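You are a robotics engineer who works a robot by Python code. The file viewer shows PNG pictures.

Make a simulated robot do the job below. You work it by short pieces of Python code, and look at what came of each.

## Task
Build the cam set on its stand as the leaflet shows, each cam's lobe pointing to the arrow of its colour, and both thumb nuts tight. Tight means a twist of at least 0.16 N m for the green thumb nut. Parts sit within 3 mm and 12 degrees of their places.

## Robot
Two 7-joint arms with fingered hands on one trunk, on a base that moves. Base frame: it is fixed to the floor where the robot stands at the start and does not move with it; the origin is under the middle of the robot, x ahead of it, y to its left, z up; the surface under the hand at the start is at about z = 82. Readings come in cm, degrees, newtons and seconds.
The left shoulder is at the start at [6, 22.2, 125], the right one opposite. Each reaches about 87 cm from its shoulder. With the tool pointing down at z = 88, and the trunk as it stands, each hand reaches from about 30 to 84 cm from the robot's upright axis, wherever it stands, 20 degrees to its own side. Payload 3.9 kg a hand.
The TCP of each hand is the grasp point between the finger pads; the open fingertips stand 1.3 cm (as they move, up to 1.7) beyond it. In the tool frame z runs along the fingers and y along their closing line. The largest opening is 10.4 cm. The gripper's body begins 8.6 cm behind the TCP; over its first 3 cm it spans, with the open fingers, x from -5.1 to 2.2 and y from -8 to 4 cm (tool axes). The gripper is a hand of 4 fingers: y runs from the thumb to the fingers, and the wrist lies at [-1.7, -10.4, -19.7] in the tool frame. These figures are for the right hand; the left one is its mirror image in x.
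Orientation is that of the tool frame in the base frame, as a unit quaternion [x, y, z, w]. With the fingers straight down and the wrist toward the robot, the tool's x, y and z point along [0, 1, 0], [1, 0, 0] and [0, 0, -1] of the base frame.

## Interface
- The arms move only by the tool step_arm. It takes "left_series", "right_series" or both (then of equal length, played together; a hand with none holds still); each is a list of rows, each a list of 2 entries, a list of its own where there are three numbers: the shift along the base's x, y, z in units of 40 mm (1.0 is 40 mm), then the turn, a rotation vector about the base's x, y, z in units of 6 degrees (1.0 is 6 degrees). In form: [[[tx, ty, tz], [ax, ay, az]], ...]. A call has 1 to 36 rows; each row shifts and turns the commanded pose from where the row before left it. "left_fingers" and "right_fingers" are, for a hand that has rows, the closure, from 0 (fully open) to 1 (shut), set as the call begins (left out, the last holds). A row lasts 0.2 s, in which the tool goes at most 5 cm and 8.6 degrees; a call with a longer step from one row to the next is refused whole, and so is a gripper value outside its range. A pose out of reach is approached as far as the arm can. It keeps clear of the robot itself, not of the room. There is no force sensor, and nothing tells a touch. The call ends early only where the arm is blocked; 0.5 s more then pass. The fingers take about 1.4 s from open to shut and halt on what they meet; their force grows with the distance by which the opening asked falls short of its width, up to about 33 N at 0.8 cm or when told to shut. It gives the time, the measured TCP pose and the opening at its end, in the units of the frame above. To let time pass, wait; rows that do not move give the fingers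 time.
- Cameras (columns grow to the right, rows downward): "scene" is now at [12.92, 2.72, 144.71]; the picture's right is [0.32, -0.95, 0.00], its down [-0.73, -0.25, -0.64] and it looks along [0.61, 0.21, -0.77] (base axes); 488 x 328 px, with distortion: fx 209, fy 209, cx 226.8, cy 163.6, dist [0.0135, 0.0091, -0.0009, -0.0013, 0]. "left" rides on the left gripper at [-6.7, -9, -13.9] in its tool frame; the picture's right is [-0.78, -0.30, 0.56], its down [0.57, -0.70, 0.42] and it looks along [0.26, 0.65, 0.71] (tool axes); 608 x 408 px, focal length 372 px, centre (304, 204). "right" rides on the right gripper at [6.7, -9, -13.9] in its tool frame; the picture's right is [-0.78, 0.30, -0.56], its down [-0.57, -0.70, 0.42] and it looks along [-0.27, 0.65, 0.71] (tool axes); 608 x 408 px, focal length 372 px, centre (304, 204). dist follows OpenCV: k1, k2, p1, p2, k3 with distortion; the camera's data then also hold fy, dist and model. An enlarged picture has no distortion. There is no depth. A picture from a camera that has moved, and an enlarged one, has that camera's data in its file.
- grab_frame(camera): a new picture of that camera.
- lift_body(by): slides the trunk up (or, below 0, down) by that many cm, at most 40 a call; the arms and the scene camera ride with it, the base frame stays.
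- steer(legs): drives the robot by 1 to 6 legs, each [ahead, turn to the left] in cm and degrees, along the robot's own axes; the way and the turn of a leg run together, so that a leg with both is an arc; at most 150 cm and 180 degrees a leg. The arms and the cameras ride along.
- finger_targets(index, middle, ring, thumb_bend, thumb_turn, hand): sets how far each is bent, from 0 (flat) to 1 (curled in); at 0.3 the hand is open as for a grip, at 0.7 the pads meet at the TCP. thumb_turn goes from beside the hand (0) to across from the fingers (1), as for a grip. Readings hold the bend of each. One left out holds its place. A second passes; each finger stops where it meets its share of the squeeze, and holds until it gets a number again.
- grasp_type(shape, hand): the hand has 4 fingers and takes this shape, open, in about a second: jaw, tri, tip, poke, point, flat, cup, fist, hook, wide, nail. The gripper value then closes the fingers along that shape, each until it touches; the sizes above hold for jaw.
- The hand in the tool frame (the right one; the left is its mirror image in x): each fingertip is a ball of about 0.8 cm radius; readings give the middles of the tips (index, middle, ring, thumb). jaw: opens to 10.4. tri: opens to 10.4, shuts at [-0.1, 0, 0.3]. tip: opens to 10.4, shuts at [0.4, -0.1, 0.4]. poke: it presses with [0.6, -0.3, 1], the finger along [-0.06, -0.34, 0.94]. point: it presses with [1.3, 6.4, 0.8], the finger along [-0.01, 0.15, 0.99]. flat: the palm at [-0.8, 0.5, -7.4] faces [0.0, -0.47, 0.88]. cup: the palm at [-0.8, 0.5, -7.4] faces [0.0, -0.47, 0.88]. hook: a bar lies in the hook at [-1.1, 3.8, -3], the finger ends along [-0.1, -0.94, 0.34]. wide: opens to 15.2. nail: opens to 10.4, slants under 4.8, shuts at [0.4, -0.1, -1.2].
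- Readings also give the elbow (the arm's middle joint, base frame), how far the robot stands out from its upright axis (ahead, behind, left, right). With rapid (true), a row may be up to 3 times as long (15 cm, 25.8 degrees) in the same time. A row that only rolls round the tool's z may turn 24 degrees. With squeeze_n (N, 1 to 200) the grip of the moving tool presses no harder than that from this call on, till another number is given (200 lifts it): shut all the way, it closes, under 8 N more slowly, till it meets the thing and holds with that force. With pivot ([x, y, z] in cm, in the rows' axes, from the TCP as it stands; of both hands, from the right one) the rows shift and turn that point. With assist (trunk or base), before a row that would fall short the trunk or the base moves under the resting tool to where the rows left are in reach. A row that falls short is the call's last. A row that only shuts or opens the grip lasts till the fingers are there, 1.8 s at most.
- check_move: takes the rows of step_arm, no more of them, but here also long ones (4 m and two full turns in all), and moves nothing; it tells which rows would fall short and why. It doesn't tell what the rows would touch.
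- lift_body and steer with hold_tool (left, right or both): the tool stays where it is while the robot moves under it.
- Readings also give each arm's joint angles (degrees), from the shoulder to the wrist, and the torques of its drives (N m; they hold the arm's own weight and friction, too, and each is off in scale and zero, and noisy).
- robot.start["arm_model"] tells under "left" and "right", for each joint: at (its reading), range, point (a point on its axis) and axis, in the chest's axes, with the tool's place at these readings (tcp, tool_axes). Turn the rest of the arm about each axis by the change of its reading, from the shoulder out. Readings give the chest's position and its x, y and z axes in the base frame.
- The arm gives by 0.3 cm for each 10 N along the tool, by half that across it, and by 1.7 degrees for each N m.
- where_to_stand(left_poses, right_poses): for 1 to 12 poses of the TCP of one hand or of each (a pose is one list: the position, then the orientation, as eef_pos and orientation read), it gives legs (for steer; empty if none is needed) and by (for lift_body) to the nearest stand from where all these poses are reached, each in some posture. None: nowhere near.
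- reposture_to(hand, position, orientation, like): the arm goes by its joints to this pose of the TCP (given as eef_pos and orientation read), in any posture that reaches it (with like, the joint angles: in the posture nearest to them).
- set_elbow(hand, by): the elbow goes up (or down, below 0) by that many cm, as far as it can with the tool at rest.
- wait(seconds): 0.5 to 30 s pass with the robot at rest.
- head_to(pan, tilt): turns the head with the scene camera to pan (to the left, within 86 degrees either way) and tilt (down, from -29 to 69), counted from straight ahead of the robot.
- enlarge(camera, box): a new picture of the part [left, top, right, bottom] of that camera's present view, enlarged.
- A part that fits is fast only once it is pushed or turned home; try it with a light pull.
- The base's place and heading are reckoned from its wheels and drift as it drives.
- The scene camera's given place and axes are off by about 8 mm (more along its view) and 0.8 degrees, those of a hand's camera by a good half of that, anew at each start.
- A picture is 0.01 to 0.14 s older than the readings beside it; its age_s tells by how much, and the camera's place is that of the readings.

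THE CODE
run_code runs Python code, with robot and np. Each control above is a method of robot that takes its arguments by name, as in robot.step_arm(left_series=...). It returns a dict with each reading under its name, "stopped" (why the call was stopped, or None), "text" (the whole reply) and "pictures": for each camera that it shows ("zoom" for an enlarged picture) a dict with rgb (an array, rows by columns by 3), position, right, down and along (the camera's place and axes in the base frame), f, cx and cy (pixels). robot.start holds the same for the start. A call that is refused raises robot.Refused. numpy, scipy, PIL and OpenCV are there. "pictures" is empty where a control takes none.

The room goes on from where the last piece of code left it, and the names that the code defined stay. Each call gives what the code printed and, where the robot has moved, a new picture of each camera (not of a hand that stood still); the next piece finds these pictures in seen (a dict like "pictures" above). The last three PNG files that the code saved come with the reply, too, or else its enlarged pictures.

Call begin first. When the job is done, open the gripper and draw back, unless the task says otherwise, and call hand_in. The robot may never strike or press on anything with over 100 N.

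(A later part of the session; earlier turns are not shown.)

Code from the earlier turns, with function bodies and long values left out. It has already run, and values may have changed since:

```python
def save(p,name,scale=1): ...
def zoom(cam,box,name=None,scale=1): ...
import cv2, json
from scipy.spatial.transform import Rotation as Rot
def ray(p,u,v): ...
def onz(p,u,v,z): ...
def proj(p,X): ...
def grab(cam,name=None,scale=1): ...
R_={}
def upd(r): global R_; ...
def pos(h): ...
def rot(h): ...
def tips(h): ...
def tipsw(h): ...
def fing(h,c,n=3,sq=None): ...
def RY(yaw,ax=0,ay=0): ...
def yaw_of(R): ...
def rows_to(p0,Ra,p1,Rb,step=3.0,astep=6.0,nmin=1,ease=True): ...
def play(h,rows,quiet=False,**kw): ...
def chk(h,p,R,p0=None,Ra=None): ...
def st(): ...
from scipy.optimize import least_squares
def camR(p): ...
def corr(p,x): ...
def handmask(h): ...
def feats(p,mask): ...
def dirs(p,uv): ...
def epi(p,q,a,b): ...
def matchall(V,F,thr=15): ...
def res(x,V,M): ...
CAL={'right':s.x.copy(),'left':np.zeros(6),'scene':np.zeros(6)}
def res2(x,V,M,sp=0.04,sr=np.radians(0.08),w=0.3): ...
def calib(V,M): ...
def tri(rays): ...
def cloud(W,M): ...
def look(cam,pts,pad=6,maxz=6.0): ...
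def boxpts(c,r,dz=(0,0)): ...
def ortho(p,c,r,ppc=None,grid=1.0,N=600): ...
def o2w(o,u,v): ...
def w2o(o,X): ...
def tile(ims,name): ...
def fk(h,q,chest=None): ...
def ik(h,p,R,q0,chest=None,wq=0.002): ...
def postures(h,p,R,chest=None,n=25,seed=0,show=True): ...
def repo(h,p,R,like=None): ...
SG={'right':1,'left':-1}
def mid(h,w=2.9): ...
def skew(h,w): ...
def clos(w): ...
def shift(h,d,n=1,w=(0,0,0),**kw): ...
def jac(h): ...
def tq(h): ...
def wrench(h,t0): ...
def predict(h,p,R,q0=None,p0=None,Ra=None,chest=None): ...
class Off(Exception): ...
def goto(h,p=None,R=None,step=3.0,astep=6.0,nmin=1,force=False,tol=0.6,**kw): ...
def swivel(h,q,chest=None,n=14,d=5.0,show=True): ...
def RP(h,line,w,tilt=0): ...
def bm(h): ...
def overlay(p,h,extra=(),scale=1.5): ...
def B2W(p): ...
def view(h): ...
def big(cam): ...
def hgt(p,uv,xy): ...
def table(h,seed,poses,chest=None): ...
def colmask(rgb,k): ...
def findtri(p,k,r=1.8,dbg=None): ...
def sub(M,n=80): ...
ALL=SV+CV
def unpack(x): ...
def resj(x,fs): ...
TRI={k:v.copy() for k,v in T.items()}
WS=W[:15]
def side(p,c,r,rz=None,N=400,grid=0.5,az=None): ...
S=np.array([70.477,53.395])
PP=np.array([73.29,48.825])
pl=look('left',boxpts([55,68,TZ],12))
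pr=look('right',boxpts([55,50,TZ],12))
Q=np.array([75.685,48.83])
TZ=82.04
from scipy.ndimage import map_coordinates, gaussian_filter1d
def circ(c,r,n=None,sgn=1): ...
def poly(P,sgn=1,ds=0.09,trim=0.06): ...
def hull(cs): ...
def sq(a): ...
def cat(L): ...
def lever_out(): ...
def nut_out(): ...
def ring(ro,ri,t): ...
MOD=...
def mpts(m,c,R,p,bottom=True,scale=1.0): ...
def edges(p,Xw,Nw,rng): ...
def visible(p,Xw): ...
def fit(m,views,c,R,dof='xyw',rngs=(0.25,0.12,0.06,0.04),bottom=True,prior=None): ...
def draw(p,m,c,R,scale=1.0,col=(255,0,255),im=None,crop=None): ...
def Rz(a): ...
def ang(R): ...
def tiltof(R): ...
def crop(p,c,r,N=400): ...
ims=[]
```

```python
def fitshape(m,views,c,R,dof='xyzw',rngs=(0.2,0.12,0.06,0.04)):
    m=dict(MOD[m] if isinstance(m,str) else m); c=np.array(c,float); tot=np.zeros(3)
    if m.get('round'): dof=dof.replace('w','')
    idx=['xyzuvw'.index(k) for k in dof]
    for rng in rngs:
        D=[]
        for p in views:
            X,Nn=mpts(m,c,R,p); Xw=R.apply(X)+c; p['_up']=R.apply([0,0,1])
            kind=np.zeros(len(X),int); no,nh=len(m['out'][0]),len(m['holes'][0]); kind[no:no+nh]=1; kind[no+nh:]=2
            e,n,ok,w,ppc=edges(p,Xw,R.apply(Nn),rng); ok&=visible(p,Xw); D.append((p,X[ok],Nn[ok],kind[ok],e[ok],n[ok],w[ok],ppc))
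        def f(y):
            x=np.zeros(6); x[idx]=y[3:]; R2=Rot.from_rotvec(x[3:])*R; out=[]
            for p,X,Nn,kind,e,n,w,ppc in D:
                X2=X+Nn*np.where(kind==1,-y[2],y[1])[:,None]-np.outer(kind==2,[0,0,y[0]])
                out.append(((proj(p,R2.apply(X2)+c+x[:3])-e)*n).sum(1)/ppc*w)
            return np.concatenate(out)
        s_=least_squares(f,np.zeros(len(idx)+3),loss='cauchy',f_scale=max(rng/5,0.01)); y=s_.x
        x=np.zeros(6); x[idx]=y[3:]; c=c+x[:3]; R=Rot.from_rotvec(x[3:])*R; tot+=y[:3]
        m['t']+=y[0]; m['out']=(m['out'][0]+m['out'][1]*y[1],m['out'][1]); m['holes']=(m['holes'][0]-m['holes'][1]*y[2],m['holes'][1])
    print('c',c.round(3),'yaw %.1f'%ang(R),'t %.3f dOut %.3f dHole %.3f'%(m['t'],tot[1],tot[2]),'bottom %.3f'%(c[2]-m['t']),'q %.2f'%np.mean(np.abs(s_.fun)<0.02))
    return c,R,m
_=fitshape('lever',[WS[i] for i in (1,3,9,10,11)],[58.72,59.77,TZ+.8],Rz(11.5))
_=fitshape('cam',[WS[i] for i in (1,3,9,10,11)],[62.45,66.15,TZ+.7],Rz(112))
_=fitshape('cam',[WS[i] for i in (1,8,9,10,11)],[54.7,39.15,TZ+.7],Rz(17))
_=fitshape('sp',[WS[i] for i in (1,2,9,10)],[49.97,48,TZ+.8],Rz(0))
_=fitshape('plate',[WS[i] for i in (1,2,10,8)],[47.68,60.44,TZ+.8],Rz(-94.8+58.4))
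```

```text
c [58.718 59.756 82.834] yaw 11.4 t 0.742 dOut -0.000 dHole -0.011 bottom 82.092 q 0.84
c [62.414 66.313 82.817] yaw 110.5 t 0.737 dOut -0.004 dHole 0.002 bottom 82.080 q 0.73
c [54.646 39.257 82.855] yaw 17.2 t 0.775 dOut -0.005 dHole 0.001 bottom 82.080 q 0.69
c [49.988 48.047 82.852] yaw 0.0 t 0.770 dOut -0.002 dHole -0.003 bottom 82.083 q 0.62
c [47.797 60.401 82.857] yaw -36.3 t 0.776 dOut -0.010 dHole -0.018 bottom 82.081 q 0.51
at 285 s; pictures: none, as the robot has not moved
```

```python
TZ=82.06
for k in ('cam','lever','sp','plate'): MOD[k]['t']=0.78
MOUNT={}
for hh in ('left','right'):
    vs=[v for v in ALL if v['cam']==hh]
    t=np.mean([v['tR'].inv().apply(v['position']-v['tp']) for v in vs],0)
    Rm=Rot.concatenate([v['tR'].inv()*Rot.from_matrix(camR(v)) for v in vs]).mean()
    q=corr(dict(position=t,right=Rm.as_matrix()[:,0],down=Rm.as_matrix()[:,1],along=Rm.as_matrix()[:,2]),CAL[hh])
    MOUNT[hh]=(q['position'],Rot.from_matrix(camR(q))); print(hh,t.round(2),q['position'].round(2))
def toolof(p,h):
    t,Rm=MOUNT[h]; R=Rot.from_matrix(camR(p))*Rm.inv(); return np.array(p['position'])-R.apply(t),R
def occs(h,P=None,R=None):
    P=pos(h) if P is None else P; R=rot(h) if R is None else R; T=tips(h); s_=SG[h]
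    L=[(T[0],0.88),(T[3],0.88),(T[0]+[0,0.8,-0.5],0.9),(T[3]+[0,-0.8,-0.4],0.92),(T[3]+[0,-1.7,-0.8],1.1),(T[1],0.9),(T[2],0.9)]
    return [(P+R.apply(a),r) for a,r in L]
THEN=np.array([[318,345],[335,275],[360,235],[395,205],[420,195],[400,140],[430,100],[608,150],[608,408],[300,408]],float)
def own(h,c,r,dz=(-1,0.3)):
    p=look(h,boxpts(c,r,dz)); P,R=toolof(p,h); p['occ']=occs(h,P,R); p['h']=h; p['P']=P; p['R']=R; return p
def visible(p,Xw):
    ok=np.ones(len(Xw),bool); o=np.array(p['position']); d=Xw-o; L=np.linalg.norm(d,axis=1); d=d/L[:,None]
    for B,r in p.get('occ',[]):
        t=d@(B-o); ok&=~((np.linalg.norm(np.cross(d,B-o),axis=1)<r)&(t<L+0.3))
    if 'h' in p:
        v=d@camR(p); uv=v[:,:2]/v[:,2:]*371.85+[304,204]
        if p['h']=='left': uv[:,0]=608-uv[:,0]
        ok&=np.array([cv2.pointPolygonTest(THEN.astype('float32'),(float(a),float(b)),False)<0 for a,b in uv])
    return ok
def drawtips(im,p,h):
    for X,_ in p['occ'][:2]:
        uv=proj(p,X); rr=p['f']*0.8/((X-p['position'])@p['along']); cv2.circle(im,(int(uv[0]),int(uv[1])),int(rr),(255,255,0),1)
    return im
def pic(p,m,c,R,r=2.5,N=400,cc=None):
    q=crop(p,c if cc is None else cc,r,N); im=draw(q,m,c,R)
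    return drawtips(im,q,p['h']) if 'h' in p else im
PK={}
def hover(h,m,c,yaw,line,w,goff=(0,0),op=1.0,z=2.0,r=2.5):
    """bring the open nails z above their table height over the part, refit the part and centre on it"""
    t=MOD[m]['t']; c=np.array([c[0],c[1],TZ+t]); Rp=Rz(yaw); R=RP(h,line,w)
    fing(h,clos(w+op),1,sq=5)
    def tgt(z): g=c+Rp.apply([*goff,0]); return np.r_[g[:2],TZ-0.45+z]-R.apply(mid(h))
    if pos(h)[2]>TZ+z+6: goto(h,np.r_[tgt(z)[:2],min(pos(h)[2],TZ+z+8)],R)
    goto(h,tgt(z),R,step=2)
    p=own(h,c,r); c,Rp,q,n=fit(m,[p],c,Rp,'xyw',rngs=(0.4,0.25,0.12,0.06,0.04))
    g=c+Rp.apply([*goff,0]); e=g-(p['P']+p['R'].apply(mid(h)))
    PK.update(h=h,m=m,c=c,Rp=Rp,goff=goff,w=w,r=r,line=line,e=e,p=p)
    print('part',c.round(2),'yaw %.1f q %.2f n %d'%(ang(Rp),q,n),'err',e[:2].round(2),'open',R_[h+'_grip_width'])
    return pic(p,m,c,Rp,r*1.2)
h='right'
goto(h,[58,48,100],RY(88))
im=hover(h,'lever',[58.72,59.76],11.4,101.4,1.8,op=1.2,r=3.2); st()
ps=look('scene',boxpts(PK['c'],4,(0,5))); tile([im,ps],'a.png')
```

```text
left [ -6.82  -8.95 -13.92] [ -6.85  -9.4  -14.2 ]
right [  6.7   -8.99 -13.91] [  6.66  -9.2  -14.21]
part [58.75 59.74 82.84] yaw 11.4 q 0.98 n 228 err [-0.04  0.1 ] open 3.16
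left [ 61.93  86.   109.95] yaw -59.7 z [ 0.003 -0.003 -1.   ] w 3.11 nail q [43.9, 103.5, -37.9, 121.1, 124.2, -54.1, -32.6] elbow [24.66, 107.42, 132.74]
right [59.17 59.85 83.48] yaw 88.2 z [-0.002 -0.002 -1.   ] w 3.16 nail q [55.7, 45.8, -80.2, 106.8, 76.5, -39.3, -20.5] elbow [43.69, 20.66, 114.53]
t 290.2 base [12.26, 57.99, 0.3] chest [12.52, 57.49, 124.54]
at 290 s; pictures: scene, right, a.png
```

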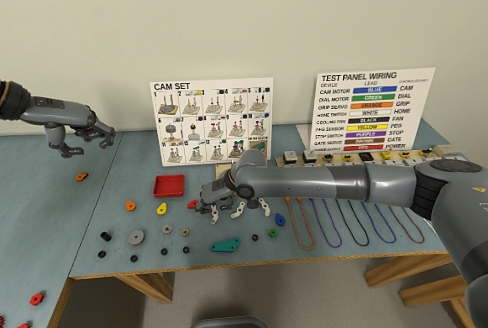

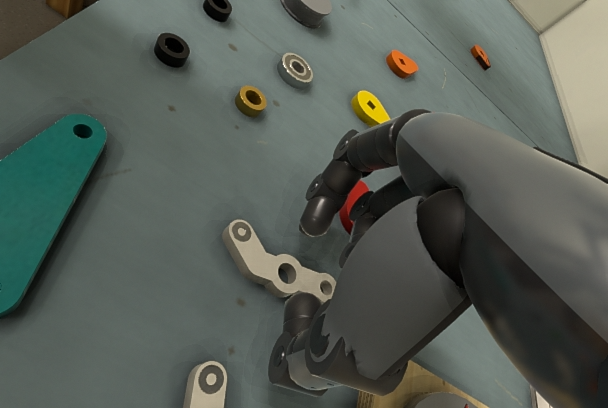

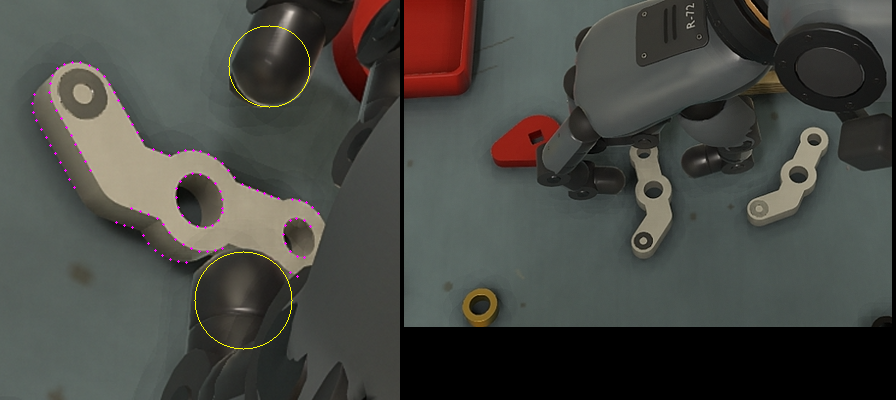

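```python
def refit(dof='xyw',rngs=(0.2,0.12,0.06,0.04)):
    h=PK['h']; p=own(h,PK['c'],PK['r']); c,Rp,q,n=fit(PK['m'],[p],PK['c'],PK['Rp'],dof,rngs=rngs)
    g=c+Rp.apply([*PK['goff'],0]); PK.update(c=c,Rp=Rp,p=p,e=g-(p['P']+p['R'].apply(mid(h))),q=q); return p
HELD={}
def take(sq=5,zc=0.0,lift=3.2):
    h=PK['h']; zt=TZ-0.47+zc; ims=[]
    shift(h,[PK['e'][0],PK['e'][1],zt+0.6-pos(h)[2]],3); p=refit(); print('err',PK['e'][:2].round(2),'z',pos(h)[2],p['P'][2].round(2))
    z=(pos(h)[2]+p['P'][2])/2
    shift(h,[PK['e'][0],PK['e'][1],zt-z],3); p=refit(); print('err',PK['e'][:2].round(2),'z',pos(h)[2],p['P'][2].round(2),'w',R_[h+'_grip_width'])
    z=(pos(h)[2]+p['P'][2])/2
    if z>zt+0.1: shift(h,[0,0,zt-z],1); p=refit(); print('err',PK['e'][:2].round(2),'z',pos(h)[2],p['P'][2].round(2),'w',R_[h+'_grip_width'])
    ims.append(pic(p,PK['m'],PK['c'],PK['Rp'],PK['r']*1.1,360))
    fing(h,1.0,1,sq=sq); fing(h,1.0,5)
    p=refit(rngs=(0.4,0.25,0.12,0.06,0.04)); ims.append(pic(p,PK['m'],PK['c'],PK['Rp'],PK['r']*1.1,360))
    print('shut: w',R_[h+'_grip_width'],'part',PK['c'].round(2),'yaw %.1f q %.2f'%(ang(PK['Rp']),PK['q']),'err',PK['e'][:2].round(2))
    HELD[h]=dict(m=PK['m'],t=p['R'].inv().apply(PK['c']-p['P']),R=p['R'].inv()*PK['Rp'],r=PK['r'])
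    shift(h,[0,0,lift],int(np.ceil(lift/0.8))); ims.append(inhand(h)); return ims
def held(h,P=None,R=None):
    P=pos(h) if P is None else P; R=rot(h) if R is None else R
    return P+R.apply(HELD[h]['t']),R*HELD[h]['R']
def inhand(h,dof='xyzuvw',keep=False):
    H=HELD[h]; c,Rp=held(h); p=own(h,c,H['r']); c,Rp=held(h,p['P'],p['R'])
    c2,R2,q,n=fit(H['m'],[p],c,Rp,dof,rngs=(0.15,0.08,0.04))
    print('in hand: w',R_[h+'_grip_width'],'t',H['t'].round(2),'moved',(c2-c).round(2),'turned',np.degrees((R2*Rp.inv()).as_rotvec()).round(1),'q %.2f'%q)
    if keep: H['t']=p['R'].inv().apply(c2-p['P']); H['R']=p['R'].inv()*R2; c,Rp=c2,R2
    return pic(p,H['m'],c,Rp,H['r']*1.1,360)
tile(take(),'a.png')
```

```text
err [0.08 0.02] z 82.24 82.32
err [ 0.01 -0.02] z 81.63 81.6 w 3.16
shut: w 1.55 part [58.7  59.74 82.84] yaw 12.5 q 0.88 err [ 0.01 -0.13]
in hand: w 1.56 t [ 0.45 -0.19 -1.2 ] moved [ 0.02  0.02 -0.09] turned [3.2 0.1 1.5] q 0.97
at 296 s; pictures: scene, right, a.png
```

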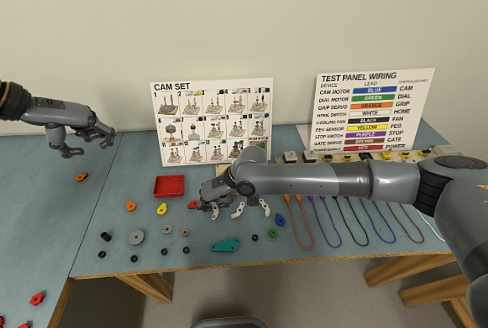

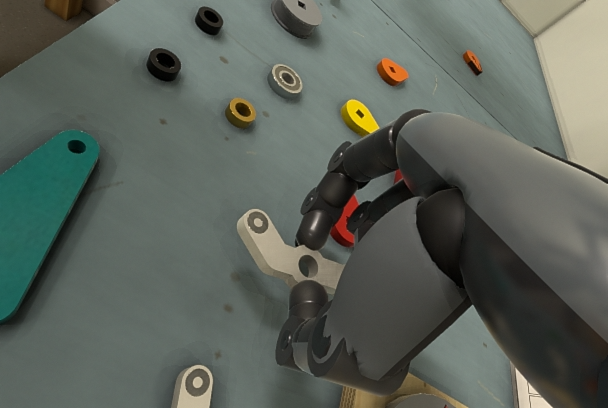

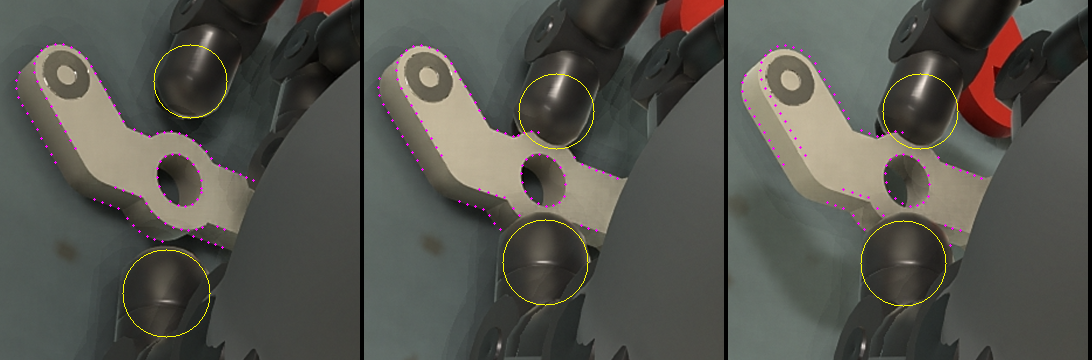

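```python
im=inhand('right',keep=True)
def partto(h,c,Rp,**kw):
    """move so that the held part's top-hole centre is at c with rotation Rp"""
    R=Rp*HELD[h]['R'].inv(); return goto(h,np.array(c,float)-R.apply(HELD[h]['t']),R,**kw)
def obs_pose(h,target,az,el=16,dist=31,uv=(410,75),roll=0):
    """hand pose whose camera sees target at pixel uv, looking along heading az, el degrees down"""
    t,Rm=MOUNT[h]; u=uv[0] if h=='left' else 608-uv[0]
    dt=Rm.apply([(u-304)/372,(uv[1]-204)/372,1]); dt/=np.linalg.norm(dt)
    dw=np.array([np.cos(np.radians(az))*np.cos(np.radians(el)),np.sin(np.radians(az))*np.cos(np.radians(el)),-np.sin(np.radians(el))])
    R=Rot.align_vectors([dw,[0,0,-1]],[dt,[0,0,1]],weights=[np.inf,1])[0]; R=Rot.from_rotvec(dw*np.radians(roll))*R
    return np.array(target)-dw*dist-R.apply(t),R
goto(h,pos(h)+[0,0,12.5],step=2.5)
partto(h,[*PP,94.95+0.78+1.5],Rz(0.1),step=2)
partto(h,[*PP,94.95+0.78+0.6],Rz(0.1),step=1); st()
OL=obs_pose('left',[72,51,95],-40,el=18,dist=33); print(OL[0],yaw_of(OL[1]),OL[1].apply([0,0,1]),predict('left',*OL))
tile([inhand(h),look('scene',boxpts([72,51,95],4,(-2,4)))],'a.png')
```

```text
in hand: w 1.56 t [ 0.45 -0.19 -1.2 ] moved [ 0.02  0.02 -0.09] turned [3.2 0.1 1.5] q 0.97
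left [ 61.95  85.99 109.95] yaw -59.7 z [ 0.003 -0.003 -1.   ] w 3.11 nail q [44.2, 103.6, -38.3, 121.1, 124.2, -54.0, -32.6] elbow [25.02, 107.6, 133.0]
right [73.79 48.88 95.24] yaw 74.1 z [-0.008 -0.057 -0.998] w 1.56 nail q [65.7, 53.4, -68.4, 92.1, 96.8, -52.9, -28.8] elbow [44.74, 18.75, 121.38]
t 300.9 base [12.26, 57.99, 0.3] chest [12.61, 57.55, 124.61]
[63.35703091 69.35231967 95.38399606] -28.153776058687306 [ 0.30767162 -0.25816714 -0.91579905] (array([  9.98930019,  66.17295663, -44.4760651 , 129.78521025,
         6.47714115, -31.31305281,  56.93518949]), np.float64(7.922045661361892), np.float64(111.70933468152809), np.float64(0.004431925010019204))
in hand: w 1.56 t [ 0.43 -0.17 -1.11] moved [ 0.01 -0.   -0.02] turned [ 0.4 -0.3  0.1] q 0.95
at 301 s; pictures: scene, right, a.png
```

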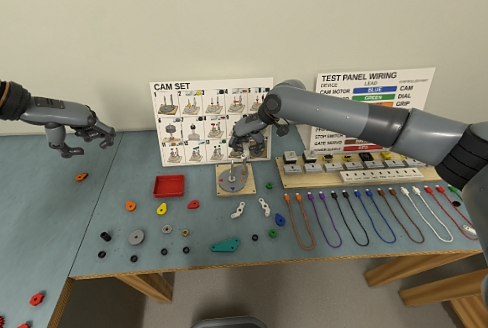

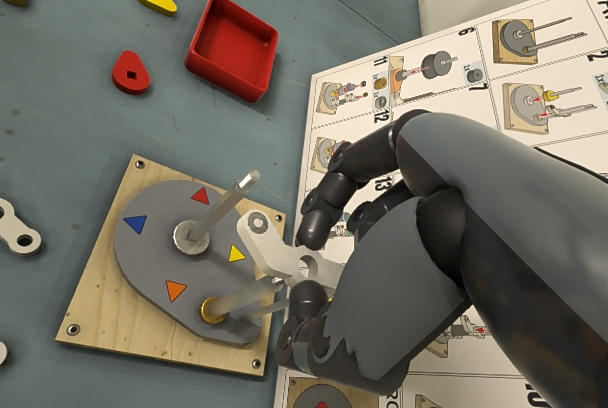

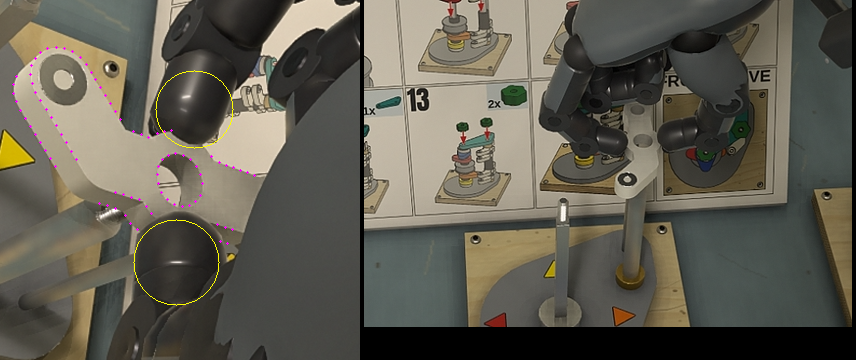

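```python
goto('left',[62,76,104],RY(-40,0,-10)); goto('left',*OL,step=2); upd(robot.wait(seconds=0.5)); 
STK={'S':84.7,'P':84.7}   # top of what is on shaft and post
def standpts(p,zmax=(93.0,93.0,93.8),tipz=94.75):
    X=[];Nn=[];U=[]
    for k,a in zip('yrbo',(0,90,180,270)):
        P_=np.array([[0.88,0],[-0.44,0.73],[-0.44,-0.73]]); x,n=poly(P_,ds=0.12,trim=0.15); R=Rz(a+0.3)
        X.append(R.apply(np.c_[x,0*x[:,0]])+TRI[k]); Nn.append(R.apply(np.c_[n,0*n[:,0]])); U.append(np.tile([0,0,1.],(len(x),1)))
    for c,r,z0,z1 in [(S,None,STK['S']+1.5,zmax[0]),(PP,0.492,STK['P']+1.5,zmax[1]),(Q,0.24,STK['P']+1.5,zmax[2]),(S,0.29,93.7,tipz),(PP,0.29,93.7,tipz)]:
        d=c-np.array(p['position'])[:2]; d/=np.linalg.norm(d); e=np.array([d[1],-d[0]])
        z=np.arange(z0,z1,0.12)
        if len(z)==0: continue
        for s_ in (-1,1):
            o=s_*e*r if r else 0.35*np.sign(s_*e)
            X.append(np.c_[np.tile(c+o,(len(z),1)),z]); Nn.append(np.tile([*(s_*e),0],(len(z),1))); U.append(np.tile([*d,0],(len(z),1)))
    return np.vstack(X),np.vstack(Nn),np.vstack(U)
def register(p,rngs=(0.2,0.1,0.05),sp=0.06,sr=0.12,**kw):
    x=np.zeros(6); p0=p; sg=np.r_[[sp]*3,[np.radians(sr)]*3]
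    for rng in rngs:
        X,Nn,U=standpts(p,**kw); p['_up']=U; e,n,ok,w,ppc=edges(p,X,Nn,rng); ok&=visible(p,X); g=p['_g']
        def f(x):
            r=((proj(corr(p0,x),X[ok])-e[ok])*n[ok]).sum(1)/ppc*w[ok]/max(rng/4,0.02)
            return np.r_[np.sign(r)*np.sqrt(np.log1p(r*r))*0.7,x/sg]
        s_=least_squares(f,x,x_scale=sg); x=s_.x; p=corr(p0,x); p['_g']=g
    c=np.array([72,51,95.]); duv=(proj(p,c)-proj(p0,c))/p['f']*((c-p['position'])@p['along'])
    p['reg']='shift %s n %d q %.2f'%(duv.round(2),ok.sum(),np.mean(np.abs(s_.fun[:-6])<0.55))
    if 'h' in p: p['P'],p['R']=toolof(p,p['h']); p['occ']=occs(p['h'],p['P'],p['R'])
    return p
def drawstand(im,q,**kw):
    for u,v in proj(q,standpts(q,**kw)[0][::2]): cv2.circle(im,(int(u),int(v)),1,(0,255,0),-1)
    return im
def ownst(h,c,**kw):
    p=look(h,boxpts(c,HELD[h]['r'] if h in HELD else 2.5,(-1,.3))+[TRI[k] for k in 'yrbo'],pad=15); P,R=toolof(p,h); p.update(occ=occs(h,P,R),h=h,P=P,R=R); return register(p,**kw)
def other(cam,h,c=(72.5,51,94),r=4.2,dz=(-3,3),**kw):
    p=look(cam,boxpts(c,r*.7,dz)); p['occ']=occs(h); return register(p,**({} if cam!='scene' else dict(rngs=(0.5,0.25,0.1),sp=0.1,sr=0.2)),**kw)
c,Rp=held(h); a=ownst(h,c); b=other('left',h); print(a['reg'],b['reg'])
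ca,Ra=held(h,a['P'],a['R']); print('pred',c.round(2),ca.round(2),tiltof(Ra).round(1),round(ang(Ra),1))
c2,R2,q,n=fit('lever',[a,b],ca,Ra,'xyzuvw',rngs=(0.2,0.1,0.05)); print('two',c2.round(2),tiltof(R2).round(1),round(ang(R2),1),q,n)
tile([drawstand(draw(a,'lever',c2,R2),a),drawstand(draw(b,'lever',c2,R2),b)],'a.png'); save(b,'b.png',2)
```

```text
shift [0.01 0.01] n 440 q 0.78 shift [-0.12  0.08] n 283 q 0.92
pred [73.31 48.92 96.34] [73.29 48.89 96.35] [-0.1  0.1] -0.1
two [73.28 48.87 96.36] [-0.3 -0. ] -0.0 0.7750759878419453 329
at 305 s; pictures: scene, left, a.png, b.png
```

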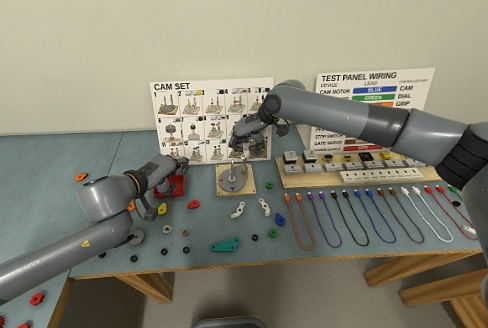

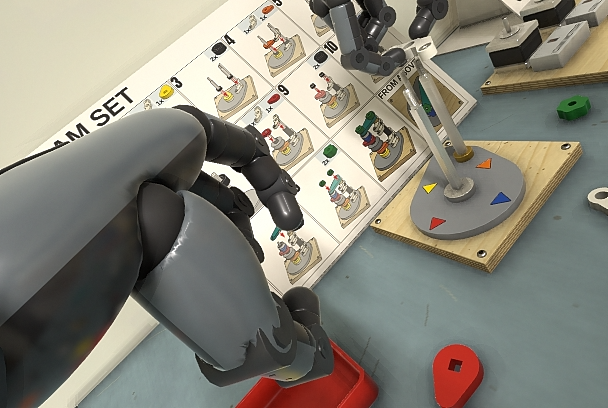

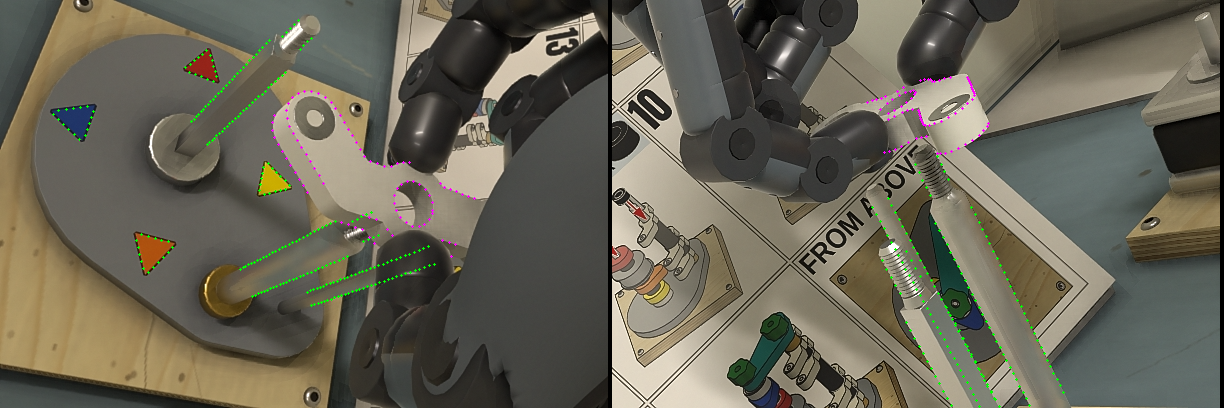

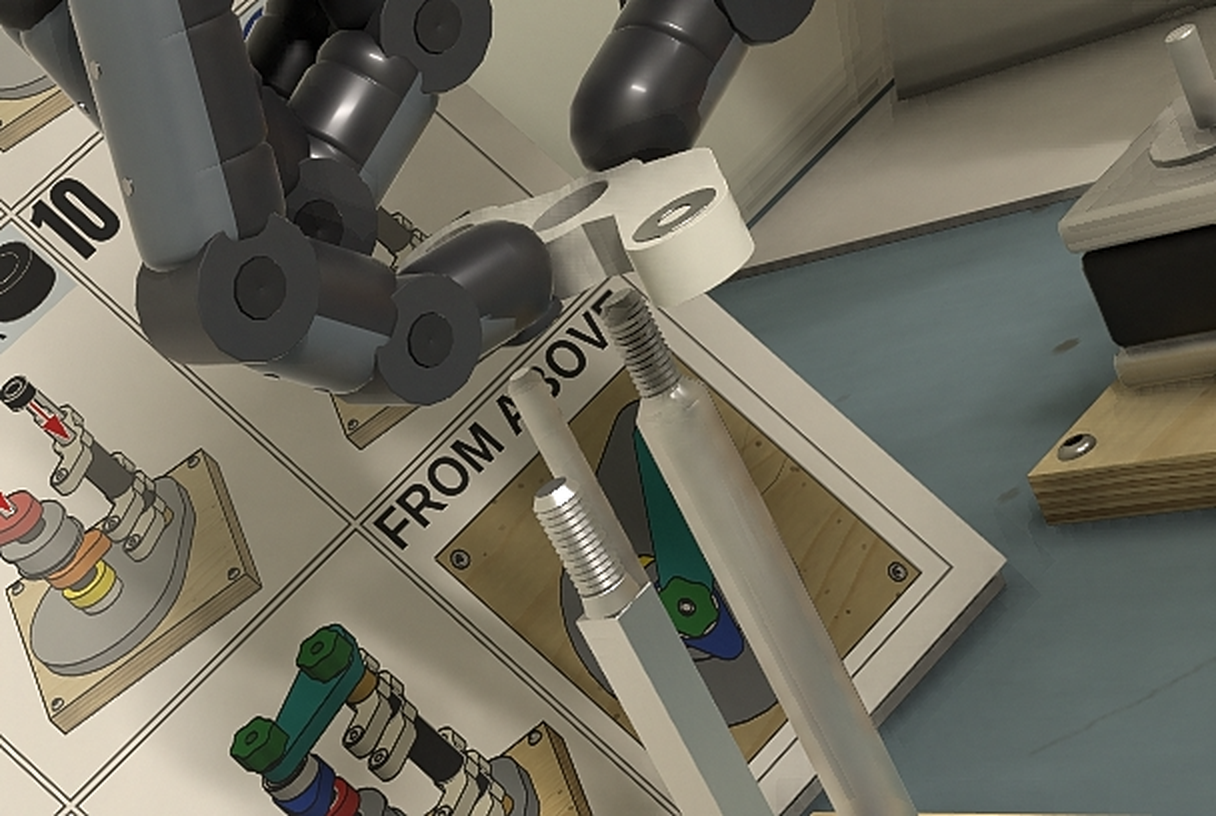

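```python
def meas(h,obs=None,dof='xyzuvw',rngs=(0.15,0.08,0.04)):
    H=HELD[h]; c,Rp=held(h); a=ownst(h,c); ca,Ra=held(h,a['P'],a['R']); V=[a]
    z=own(h,c,H['r']); z2=dict(z)
    for k in ('position','right','down','along','P','R','occ'): z2[k]=a[k]
    V=[z2]
    if obs: V.append(other(obs,h))
    c2,R2,q,n=fit(H['m'],V,ca,Ra,dof,rngs=rngs)
    return dict(c=c2,R=R2,ca=ca,Ra=Ra,q=q,V=V,a=a,slip=c2-ca,turn=np.degrees((R2*Ra.inv()).as_rotvec()))
def rep(M,xy,yaw=None):
    print('top z %.2f'%M['c'][2],'off',(M['c'][:2]-xy).round(2),'yaw %.1f'%ang(M['R']),'tilt',tiltof(M['R']).round(1),'| hand says',(M['ca'][:2]-xy).round(2),'%.2f'%M['ca'][2],'slip',M['slip'].round(2),M['turn'].round(1),'q %.2f'%M['q'])
def down(h,xy,zs,obs=None,M=None,maxslip=0.22,gain=1.0):
    M=M or meas(h,obs); t0=tq(h); ims=[]
    for z in zs:
        d=np.r_[(xy-M['ca'][:2])*gain,z-M['ca'][2]]
        if np.linalg.norm(d[:2])>0.08 and M['c'][2]-MOD[HELD[h]['m']]['t']>95.0:
            shift(h,[d[0],d[1],0],1); d[:2]=0
        shift(h,d,max(2,int(np.ceil(abs(d[2])/0.25))))
        M=meas(h,obs); rep(M,xy); print('     F',wrench(h,t0)[:3].round(1),'w',R_[h+'_grip_width'])
        if M['slip'][2]>maxslip or np.abs(M['turn']).max()>7: print('SLIP: stop'); break
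    return M
def show(h,M,name='a.png',r=None):
    m=HELD[h]['m']; r=r or HELD[h]['r']*1.1
    tile([pic(M['V'][0],m,M['c'],M['R'],r,400)]+[crop(v,M['c'],3.5,400) for v in M['V'][1:]],name)
M=down(h,PP,[95.3,94.5],obs='left'); show(h,M)
```

```text
top z 95.35 off [0.01 0.08] yaw 0.7 tilt [ 0.4 -0.3] | hand says [0.   0.08] 95.37 slip [ 0.01 -0.   -0.02] [0.5 0.7 0.8] q 0.77
     F [-0.3  0.3  0.6] w 1.56
top z 94.46 off [-0.07 -0.08] yaw 0.3 tilt [-0.6 -0. ] | hand says [-0.03 -0.02] 94.34 slip [-0.03 -0.06  0.12] [ 0.2 -0.4  0.3] q 0.78
     F [-0.1  0.4  0.5] w 1.56
at 307 s; pictures: scene, right, a.png
```

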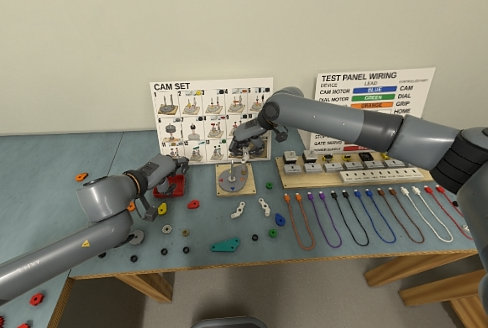

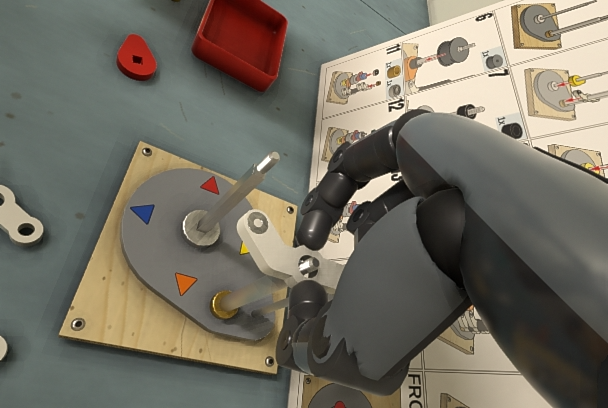

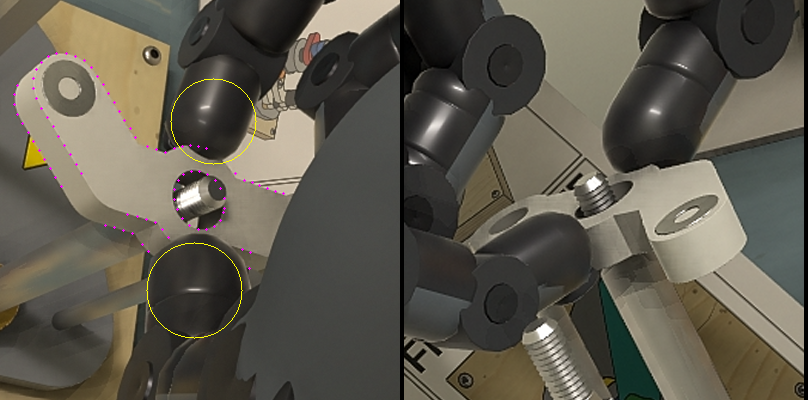

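```python
M=down(h,PP,[93.9,93.4,92.9],obs='left',M=M,gain=0.7); show(h,M)
save(look('scene',boxpts([73,50,94],3,(-2,3))),'b.png',1.6)
```

```text
top z 94.11 off [ 0.04 -0.01] yaw 0.0 tilt [0.5 0.2] | hand says [0.04 0.  ] 94.09 slip [-0.   -0.01  0.02] [0.  0.7 0. ] q 0.77
     F [0.8 0.4 0.5] w 1.56
top z 93.31 off [-0.02  0.01] yaw 1.0 tilt [0.1 0.3] | hand says [-0.01  0.04] 93.28 slip [-0.01 -0.03  0.03] [-0.2  0.4  1. ] q 0.73
     F [ 4.2  0.3 -0.6] w 1.56
top z 92.83 off [-0.04 -0.02] yaw 0.8 tilt [-0.3 -0.7] | hand says [-0.01  0.04] 92.71 slip [-0.03 -0.06  0.12] [ 0.8 -0.1  0.8] q 0.78
     F [ 1.1 -0.6 -0.1] w 1.55
at 310 s; pictures: scene, right, a.png, b.png
```

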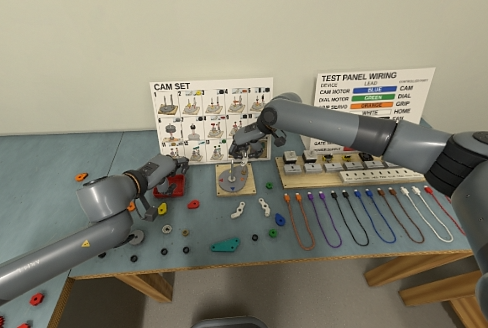

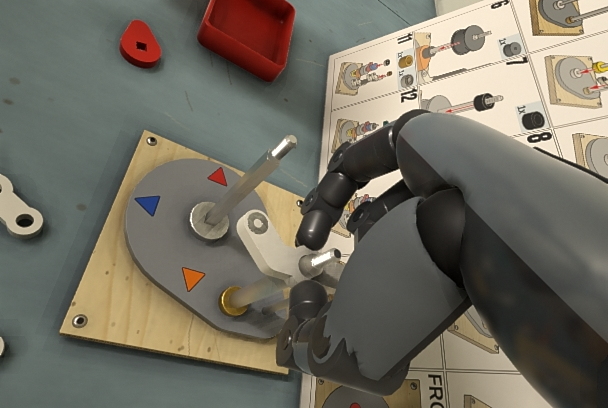

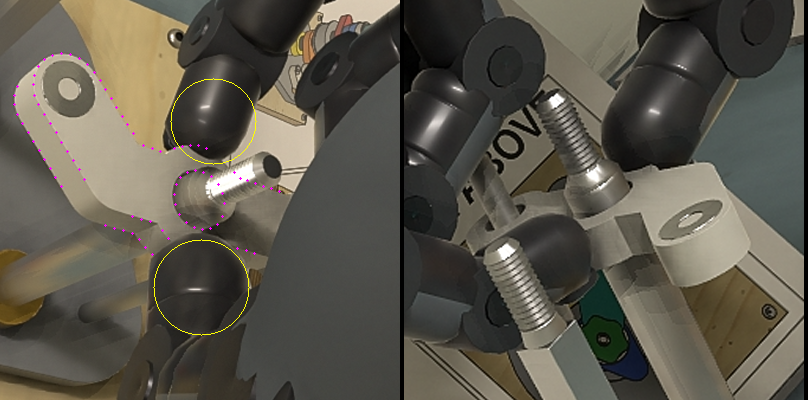

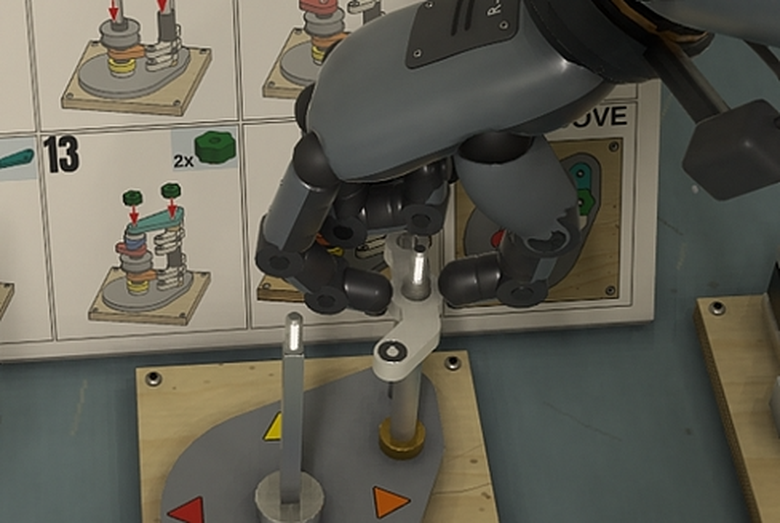

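```python
def release(h,w,up=5.0):
    fing(h,clos(w),4); HELD.pop(h,None); shift(h,[0,0,up],int(np.ceil(up/1.0)))
release(h,2.9)
b=look('left',boxpts([72.5,51,86],3.5,(-2,3))); b=register(b)
c2,R2,q,n=fit('lever',[b],[*PP,85.46],Rz(0),'zw',rngs=(0.4,0.2,0.1,0.05)); print(c2.round(2),ang(R2),q,b['reg'])
tile([draw(b,'lever',c2,R2),look('scene',boxpts([72,51,88],4,(-4,7)))],'a.png')
```

```text
[73.29 48.82 85.53] -0.5452233736505738 0.7981220657276995 shift [-0.09  0.12] n 347 q 0.93
at 313 s; pictures: scene, right, a.png
```

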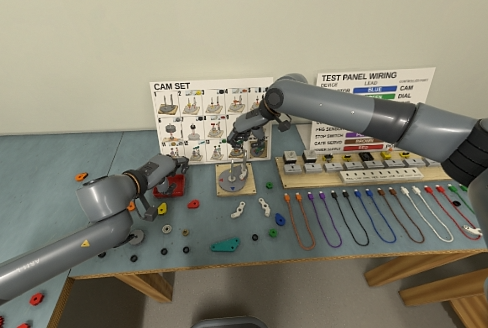

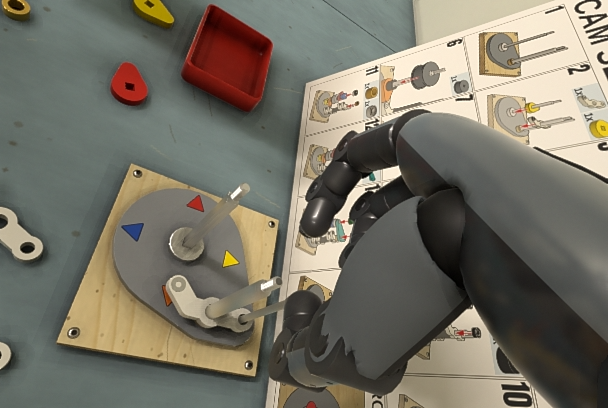

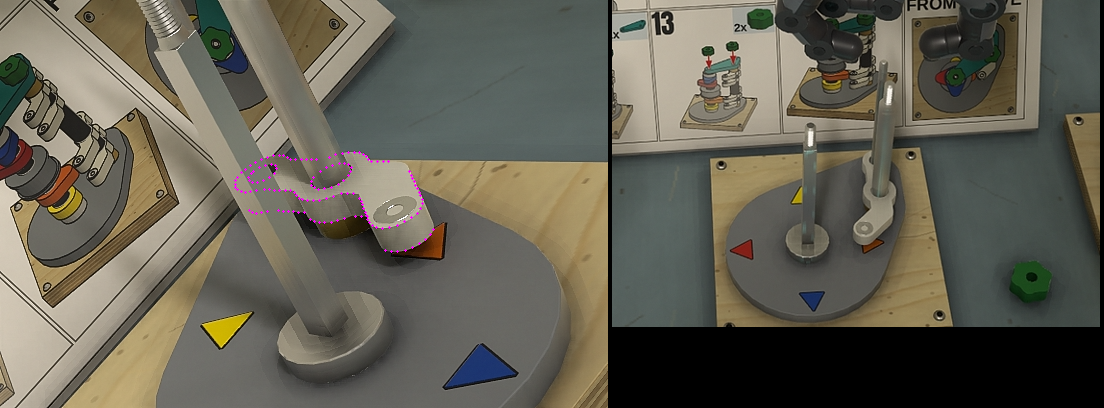

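```python
STK['P']=85.5
P_,R__=pos(h),rot(h)
b=look('left',boxpts(P_+[1.5,0,3],4,(-3,3))); s_=look('scene',boxpts(P_+[1.5,0,3],4,(-3,3)))
def gridtool(p,xt,name):
    # picture rectified on the tool plane x=xt: y to the left, -z up
    N=500; ppc=40; a=(np.arange(N)+.5-N/2)/ppc
    X=np.stack([np.full((N,N),xt),-a[None]+0*a[:,None],-4+a[:,None]+0*a[None]],-1).reshape(-1,3)
    uv=(proj(p,P_+R__.apply(X))-.5).reshape(N,N,2).astype('float32'); im=cv2.remap(np.asarray(p['rgb']),uv[...,0],uv[...,1],cv2.INTER_CUBIC)
    im=np.clip(255*(im/255.)**0.6,0,255).astype('uint8'); g=im.copy()
    for k in range(-6,7):
        cv2.line(g,(N//2-k*ppc,0),(N//2-k*ppc,N),(255,255,0)); cv2.line(g,(0,N//2+k*ppc),(N,N//2+k*ppc),(255,255,0))
        for q in (g,im): cv2.putText(q,str(k),(N//2-k*ppc+2,12),0,.45,(255,255,0)); cv2.putText(q,str(k-4),(2,N//2+k*ppc-2),0,.45,(255,255,0))
    return cv2.addWeighted(im,.7,g,.3,0)
tile([gridtool(b,-0.3,0),gridtool(s_,-0.3,0),gridtool(b,1.8,0)],'a.png')
tile([ortho(WS[i],[70,75,TZ+2],7,N=500) for i in (1,3)]+[ortho(pl,[70,75,TZ+2],7,N=500)],'b.png'); print(pl['position'])
```

```text
[ 51.32727682  90.6115331  124.18937522]
at 313 s; pictures: a.png, b.png
```

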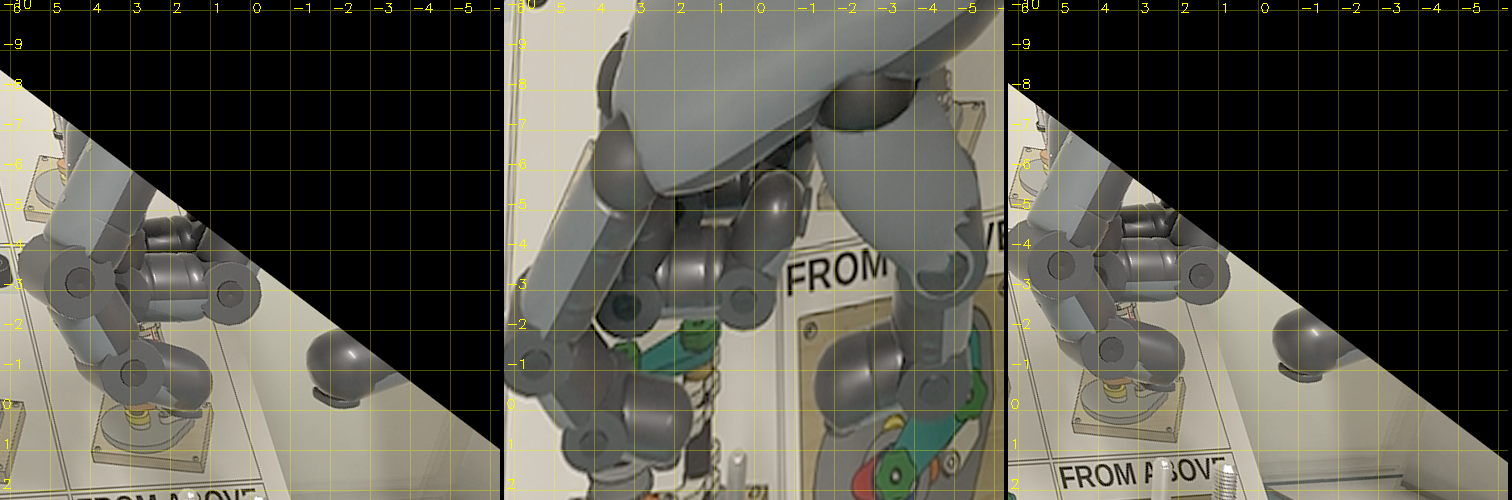

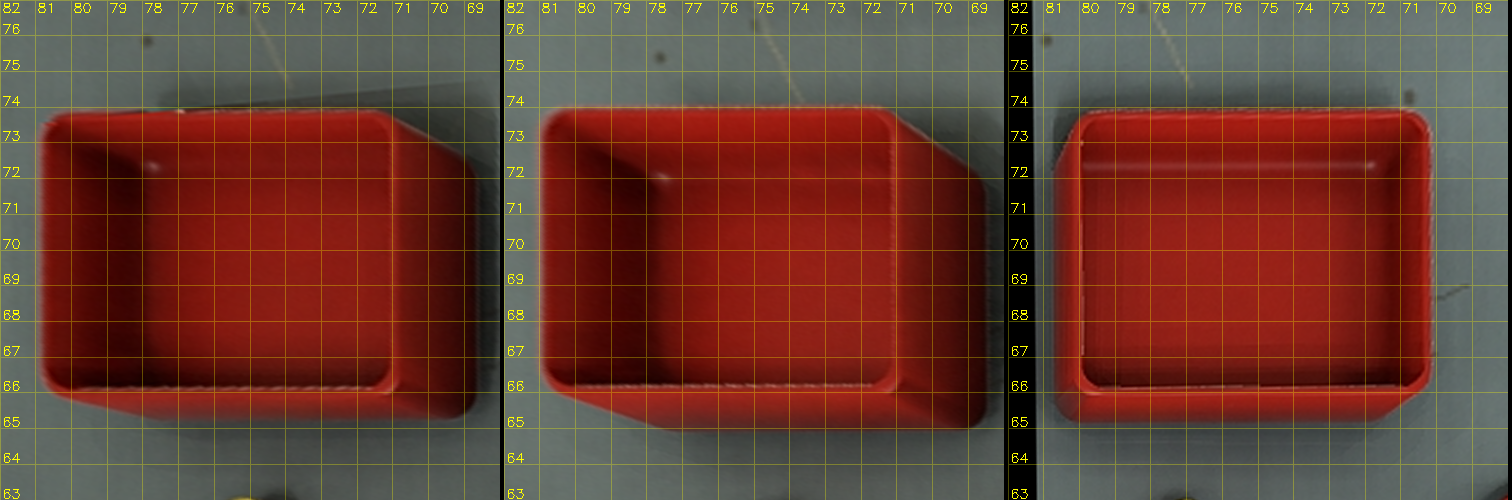

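```python
PARKL=([60,98,112],RY(-55))
def park_left():
    if pos('left')[2]<102: goto('left',[60,78,105],RY(-40,0,-10))
    goto('left',*PARKL)
def obs_left():
    goto('left',[62,77,104],RY(-40,0,-10)); goto('left',*OL,step=2); upd(robot.wait(seconds=0.5))
park_left()
goto(h,[62,52,101],RY(74)); goto(h,[60,72,96],RY(72))
im=hover(h,'cam',[60.76,77.1],-13.6,81,2.7,op=1.2,r=2.6,z=2.5); st()
tile([im,look('scene',boxpts(PK['c'],5,(0,5)))],'a.png')
```

```text
part [60.82 77.15 82.84] yaw -13.9 q 0.79 n 187 err [-0.09 -0.07] open 3.94
left [ 59.97  98.16 112.01] yaw -54.7 z [ 0.004 -0.001 -1.   ] w 3.11 nail q [32.9, 117.2, -34.8, 109.0, 143.9, -57.0, -54.3] elbow [20.73, 106.05, 137.98]
right [61.29 77.11 84.4 ] yaw 70.2 z [ 0.001  0.004 -1.   ] w 3.94 nail q [61.4, 16.8, -84.4, 85.3, 50.4, -39.9, 20.4] elbow [46.83, 34.56, 112.17]
t 324.0 base [12.26, 57.99, 0.3] chest [12.57, 57.63, 125.21]
at 324 s; pictures: scene, right, left, a.png
```

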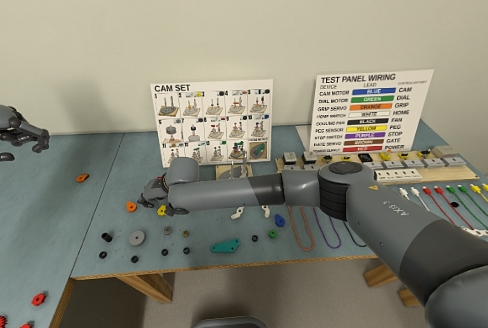

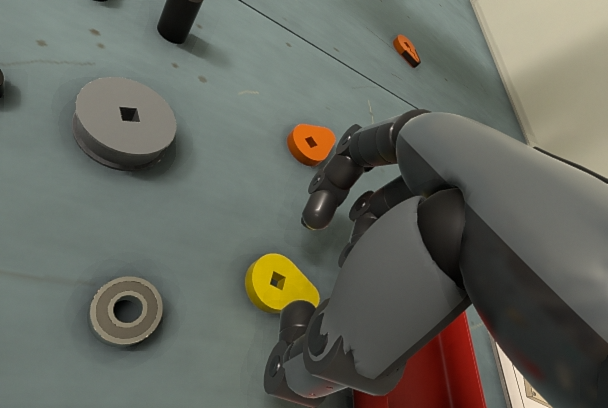

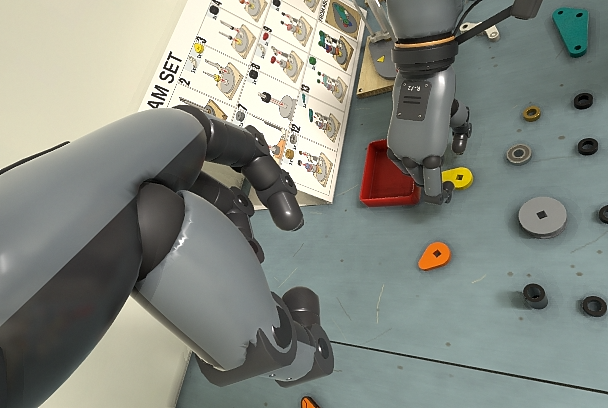

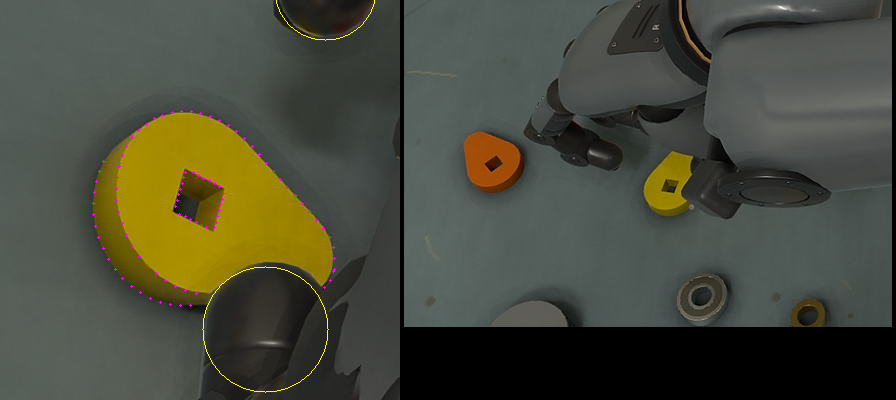

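```python
pl2=look('left',boxpts(PK['c'],2.5))
_=fitshape('cam',[PK['p']],PK['c'],PK['Rp'],'xyw')
tile([ortho(PK['p'],PK['c'],3,N=600,grid=.5)],'b.png')
tile(take(),'a.png')
```

```text
c [60.804 77.149 82.84 ] yaw -12.6 t 0.752 dOut -0.018 dHole 0.006 bottom 82.088 q 0.99
err [0.19 0.14] z 82.23 82.33
err [-0.11 -0.13] z 81.57 81.55 w 3.97
shut: w 2.36 part [60.76 77.3  82.84] yaw -12.8 q 0.82 err [-0.14 -0.05]
in hand: w 2.32 t [ 0.57 -0.14 -1.28] moved [ 0.08  0.06 -0.16] turned [0.7 0.2 0.7] q 0.93
at 329 s; pictures: scene, right, b.png, a.png
```

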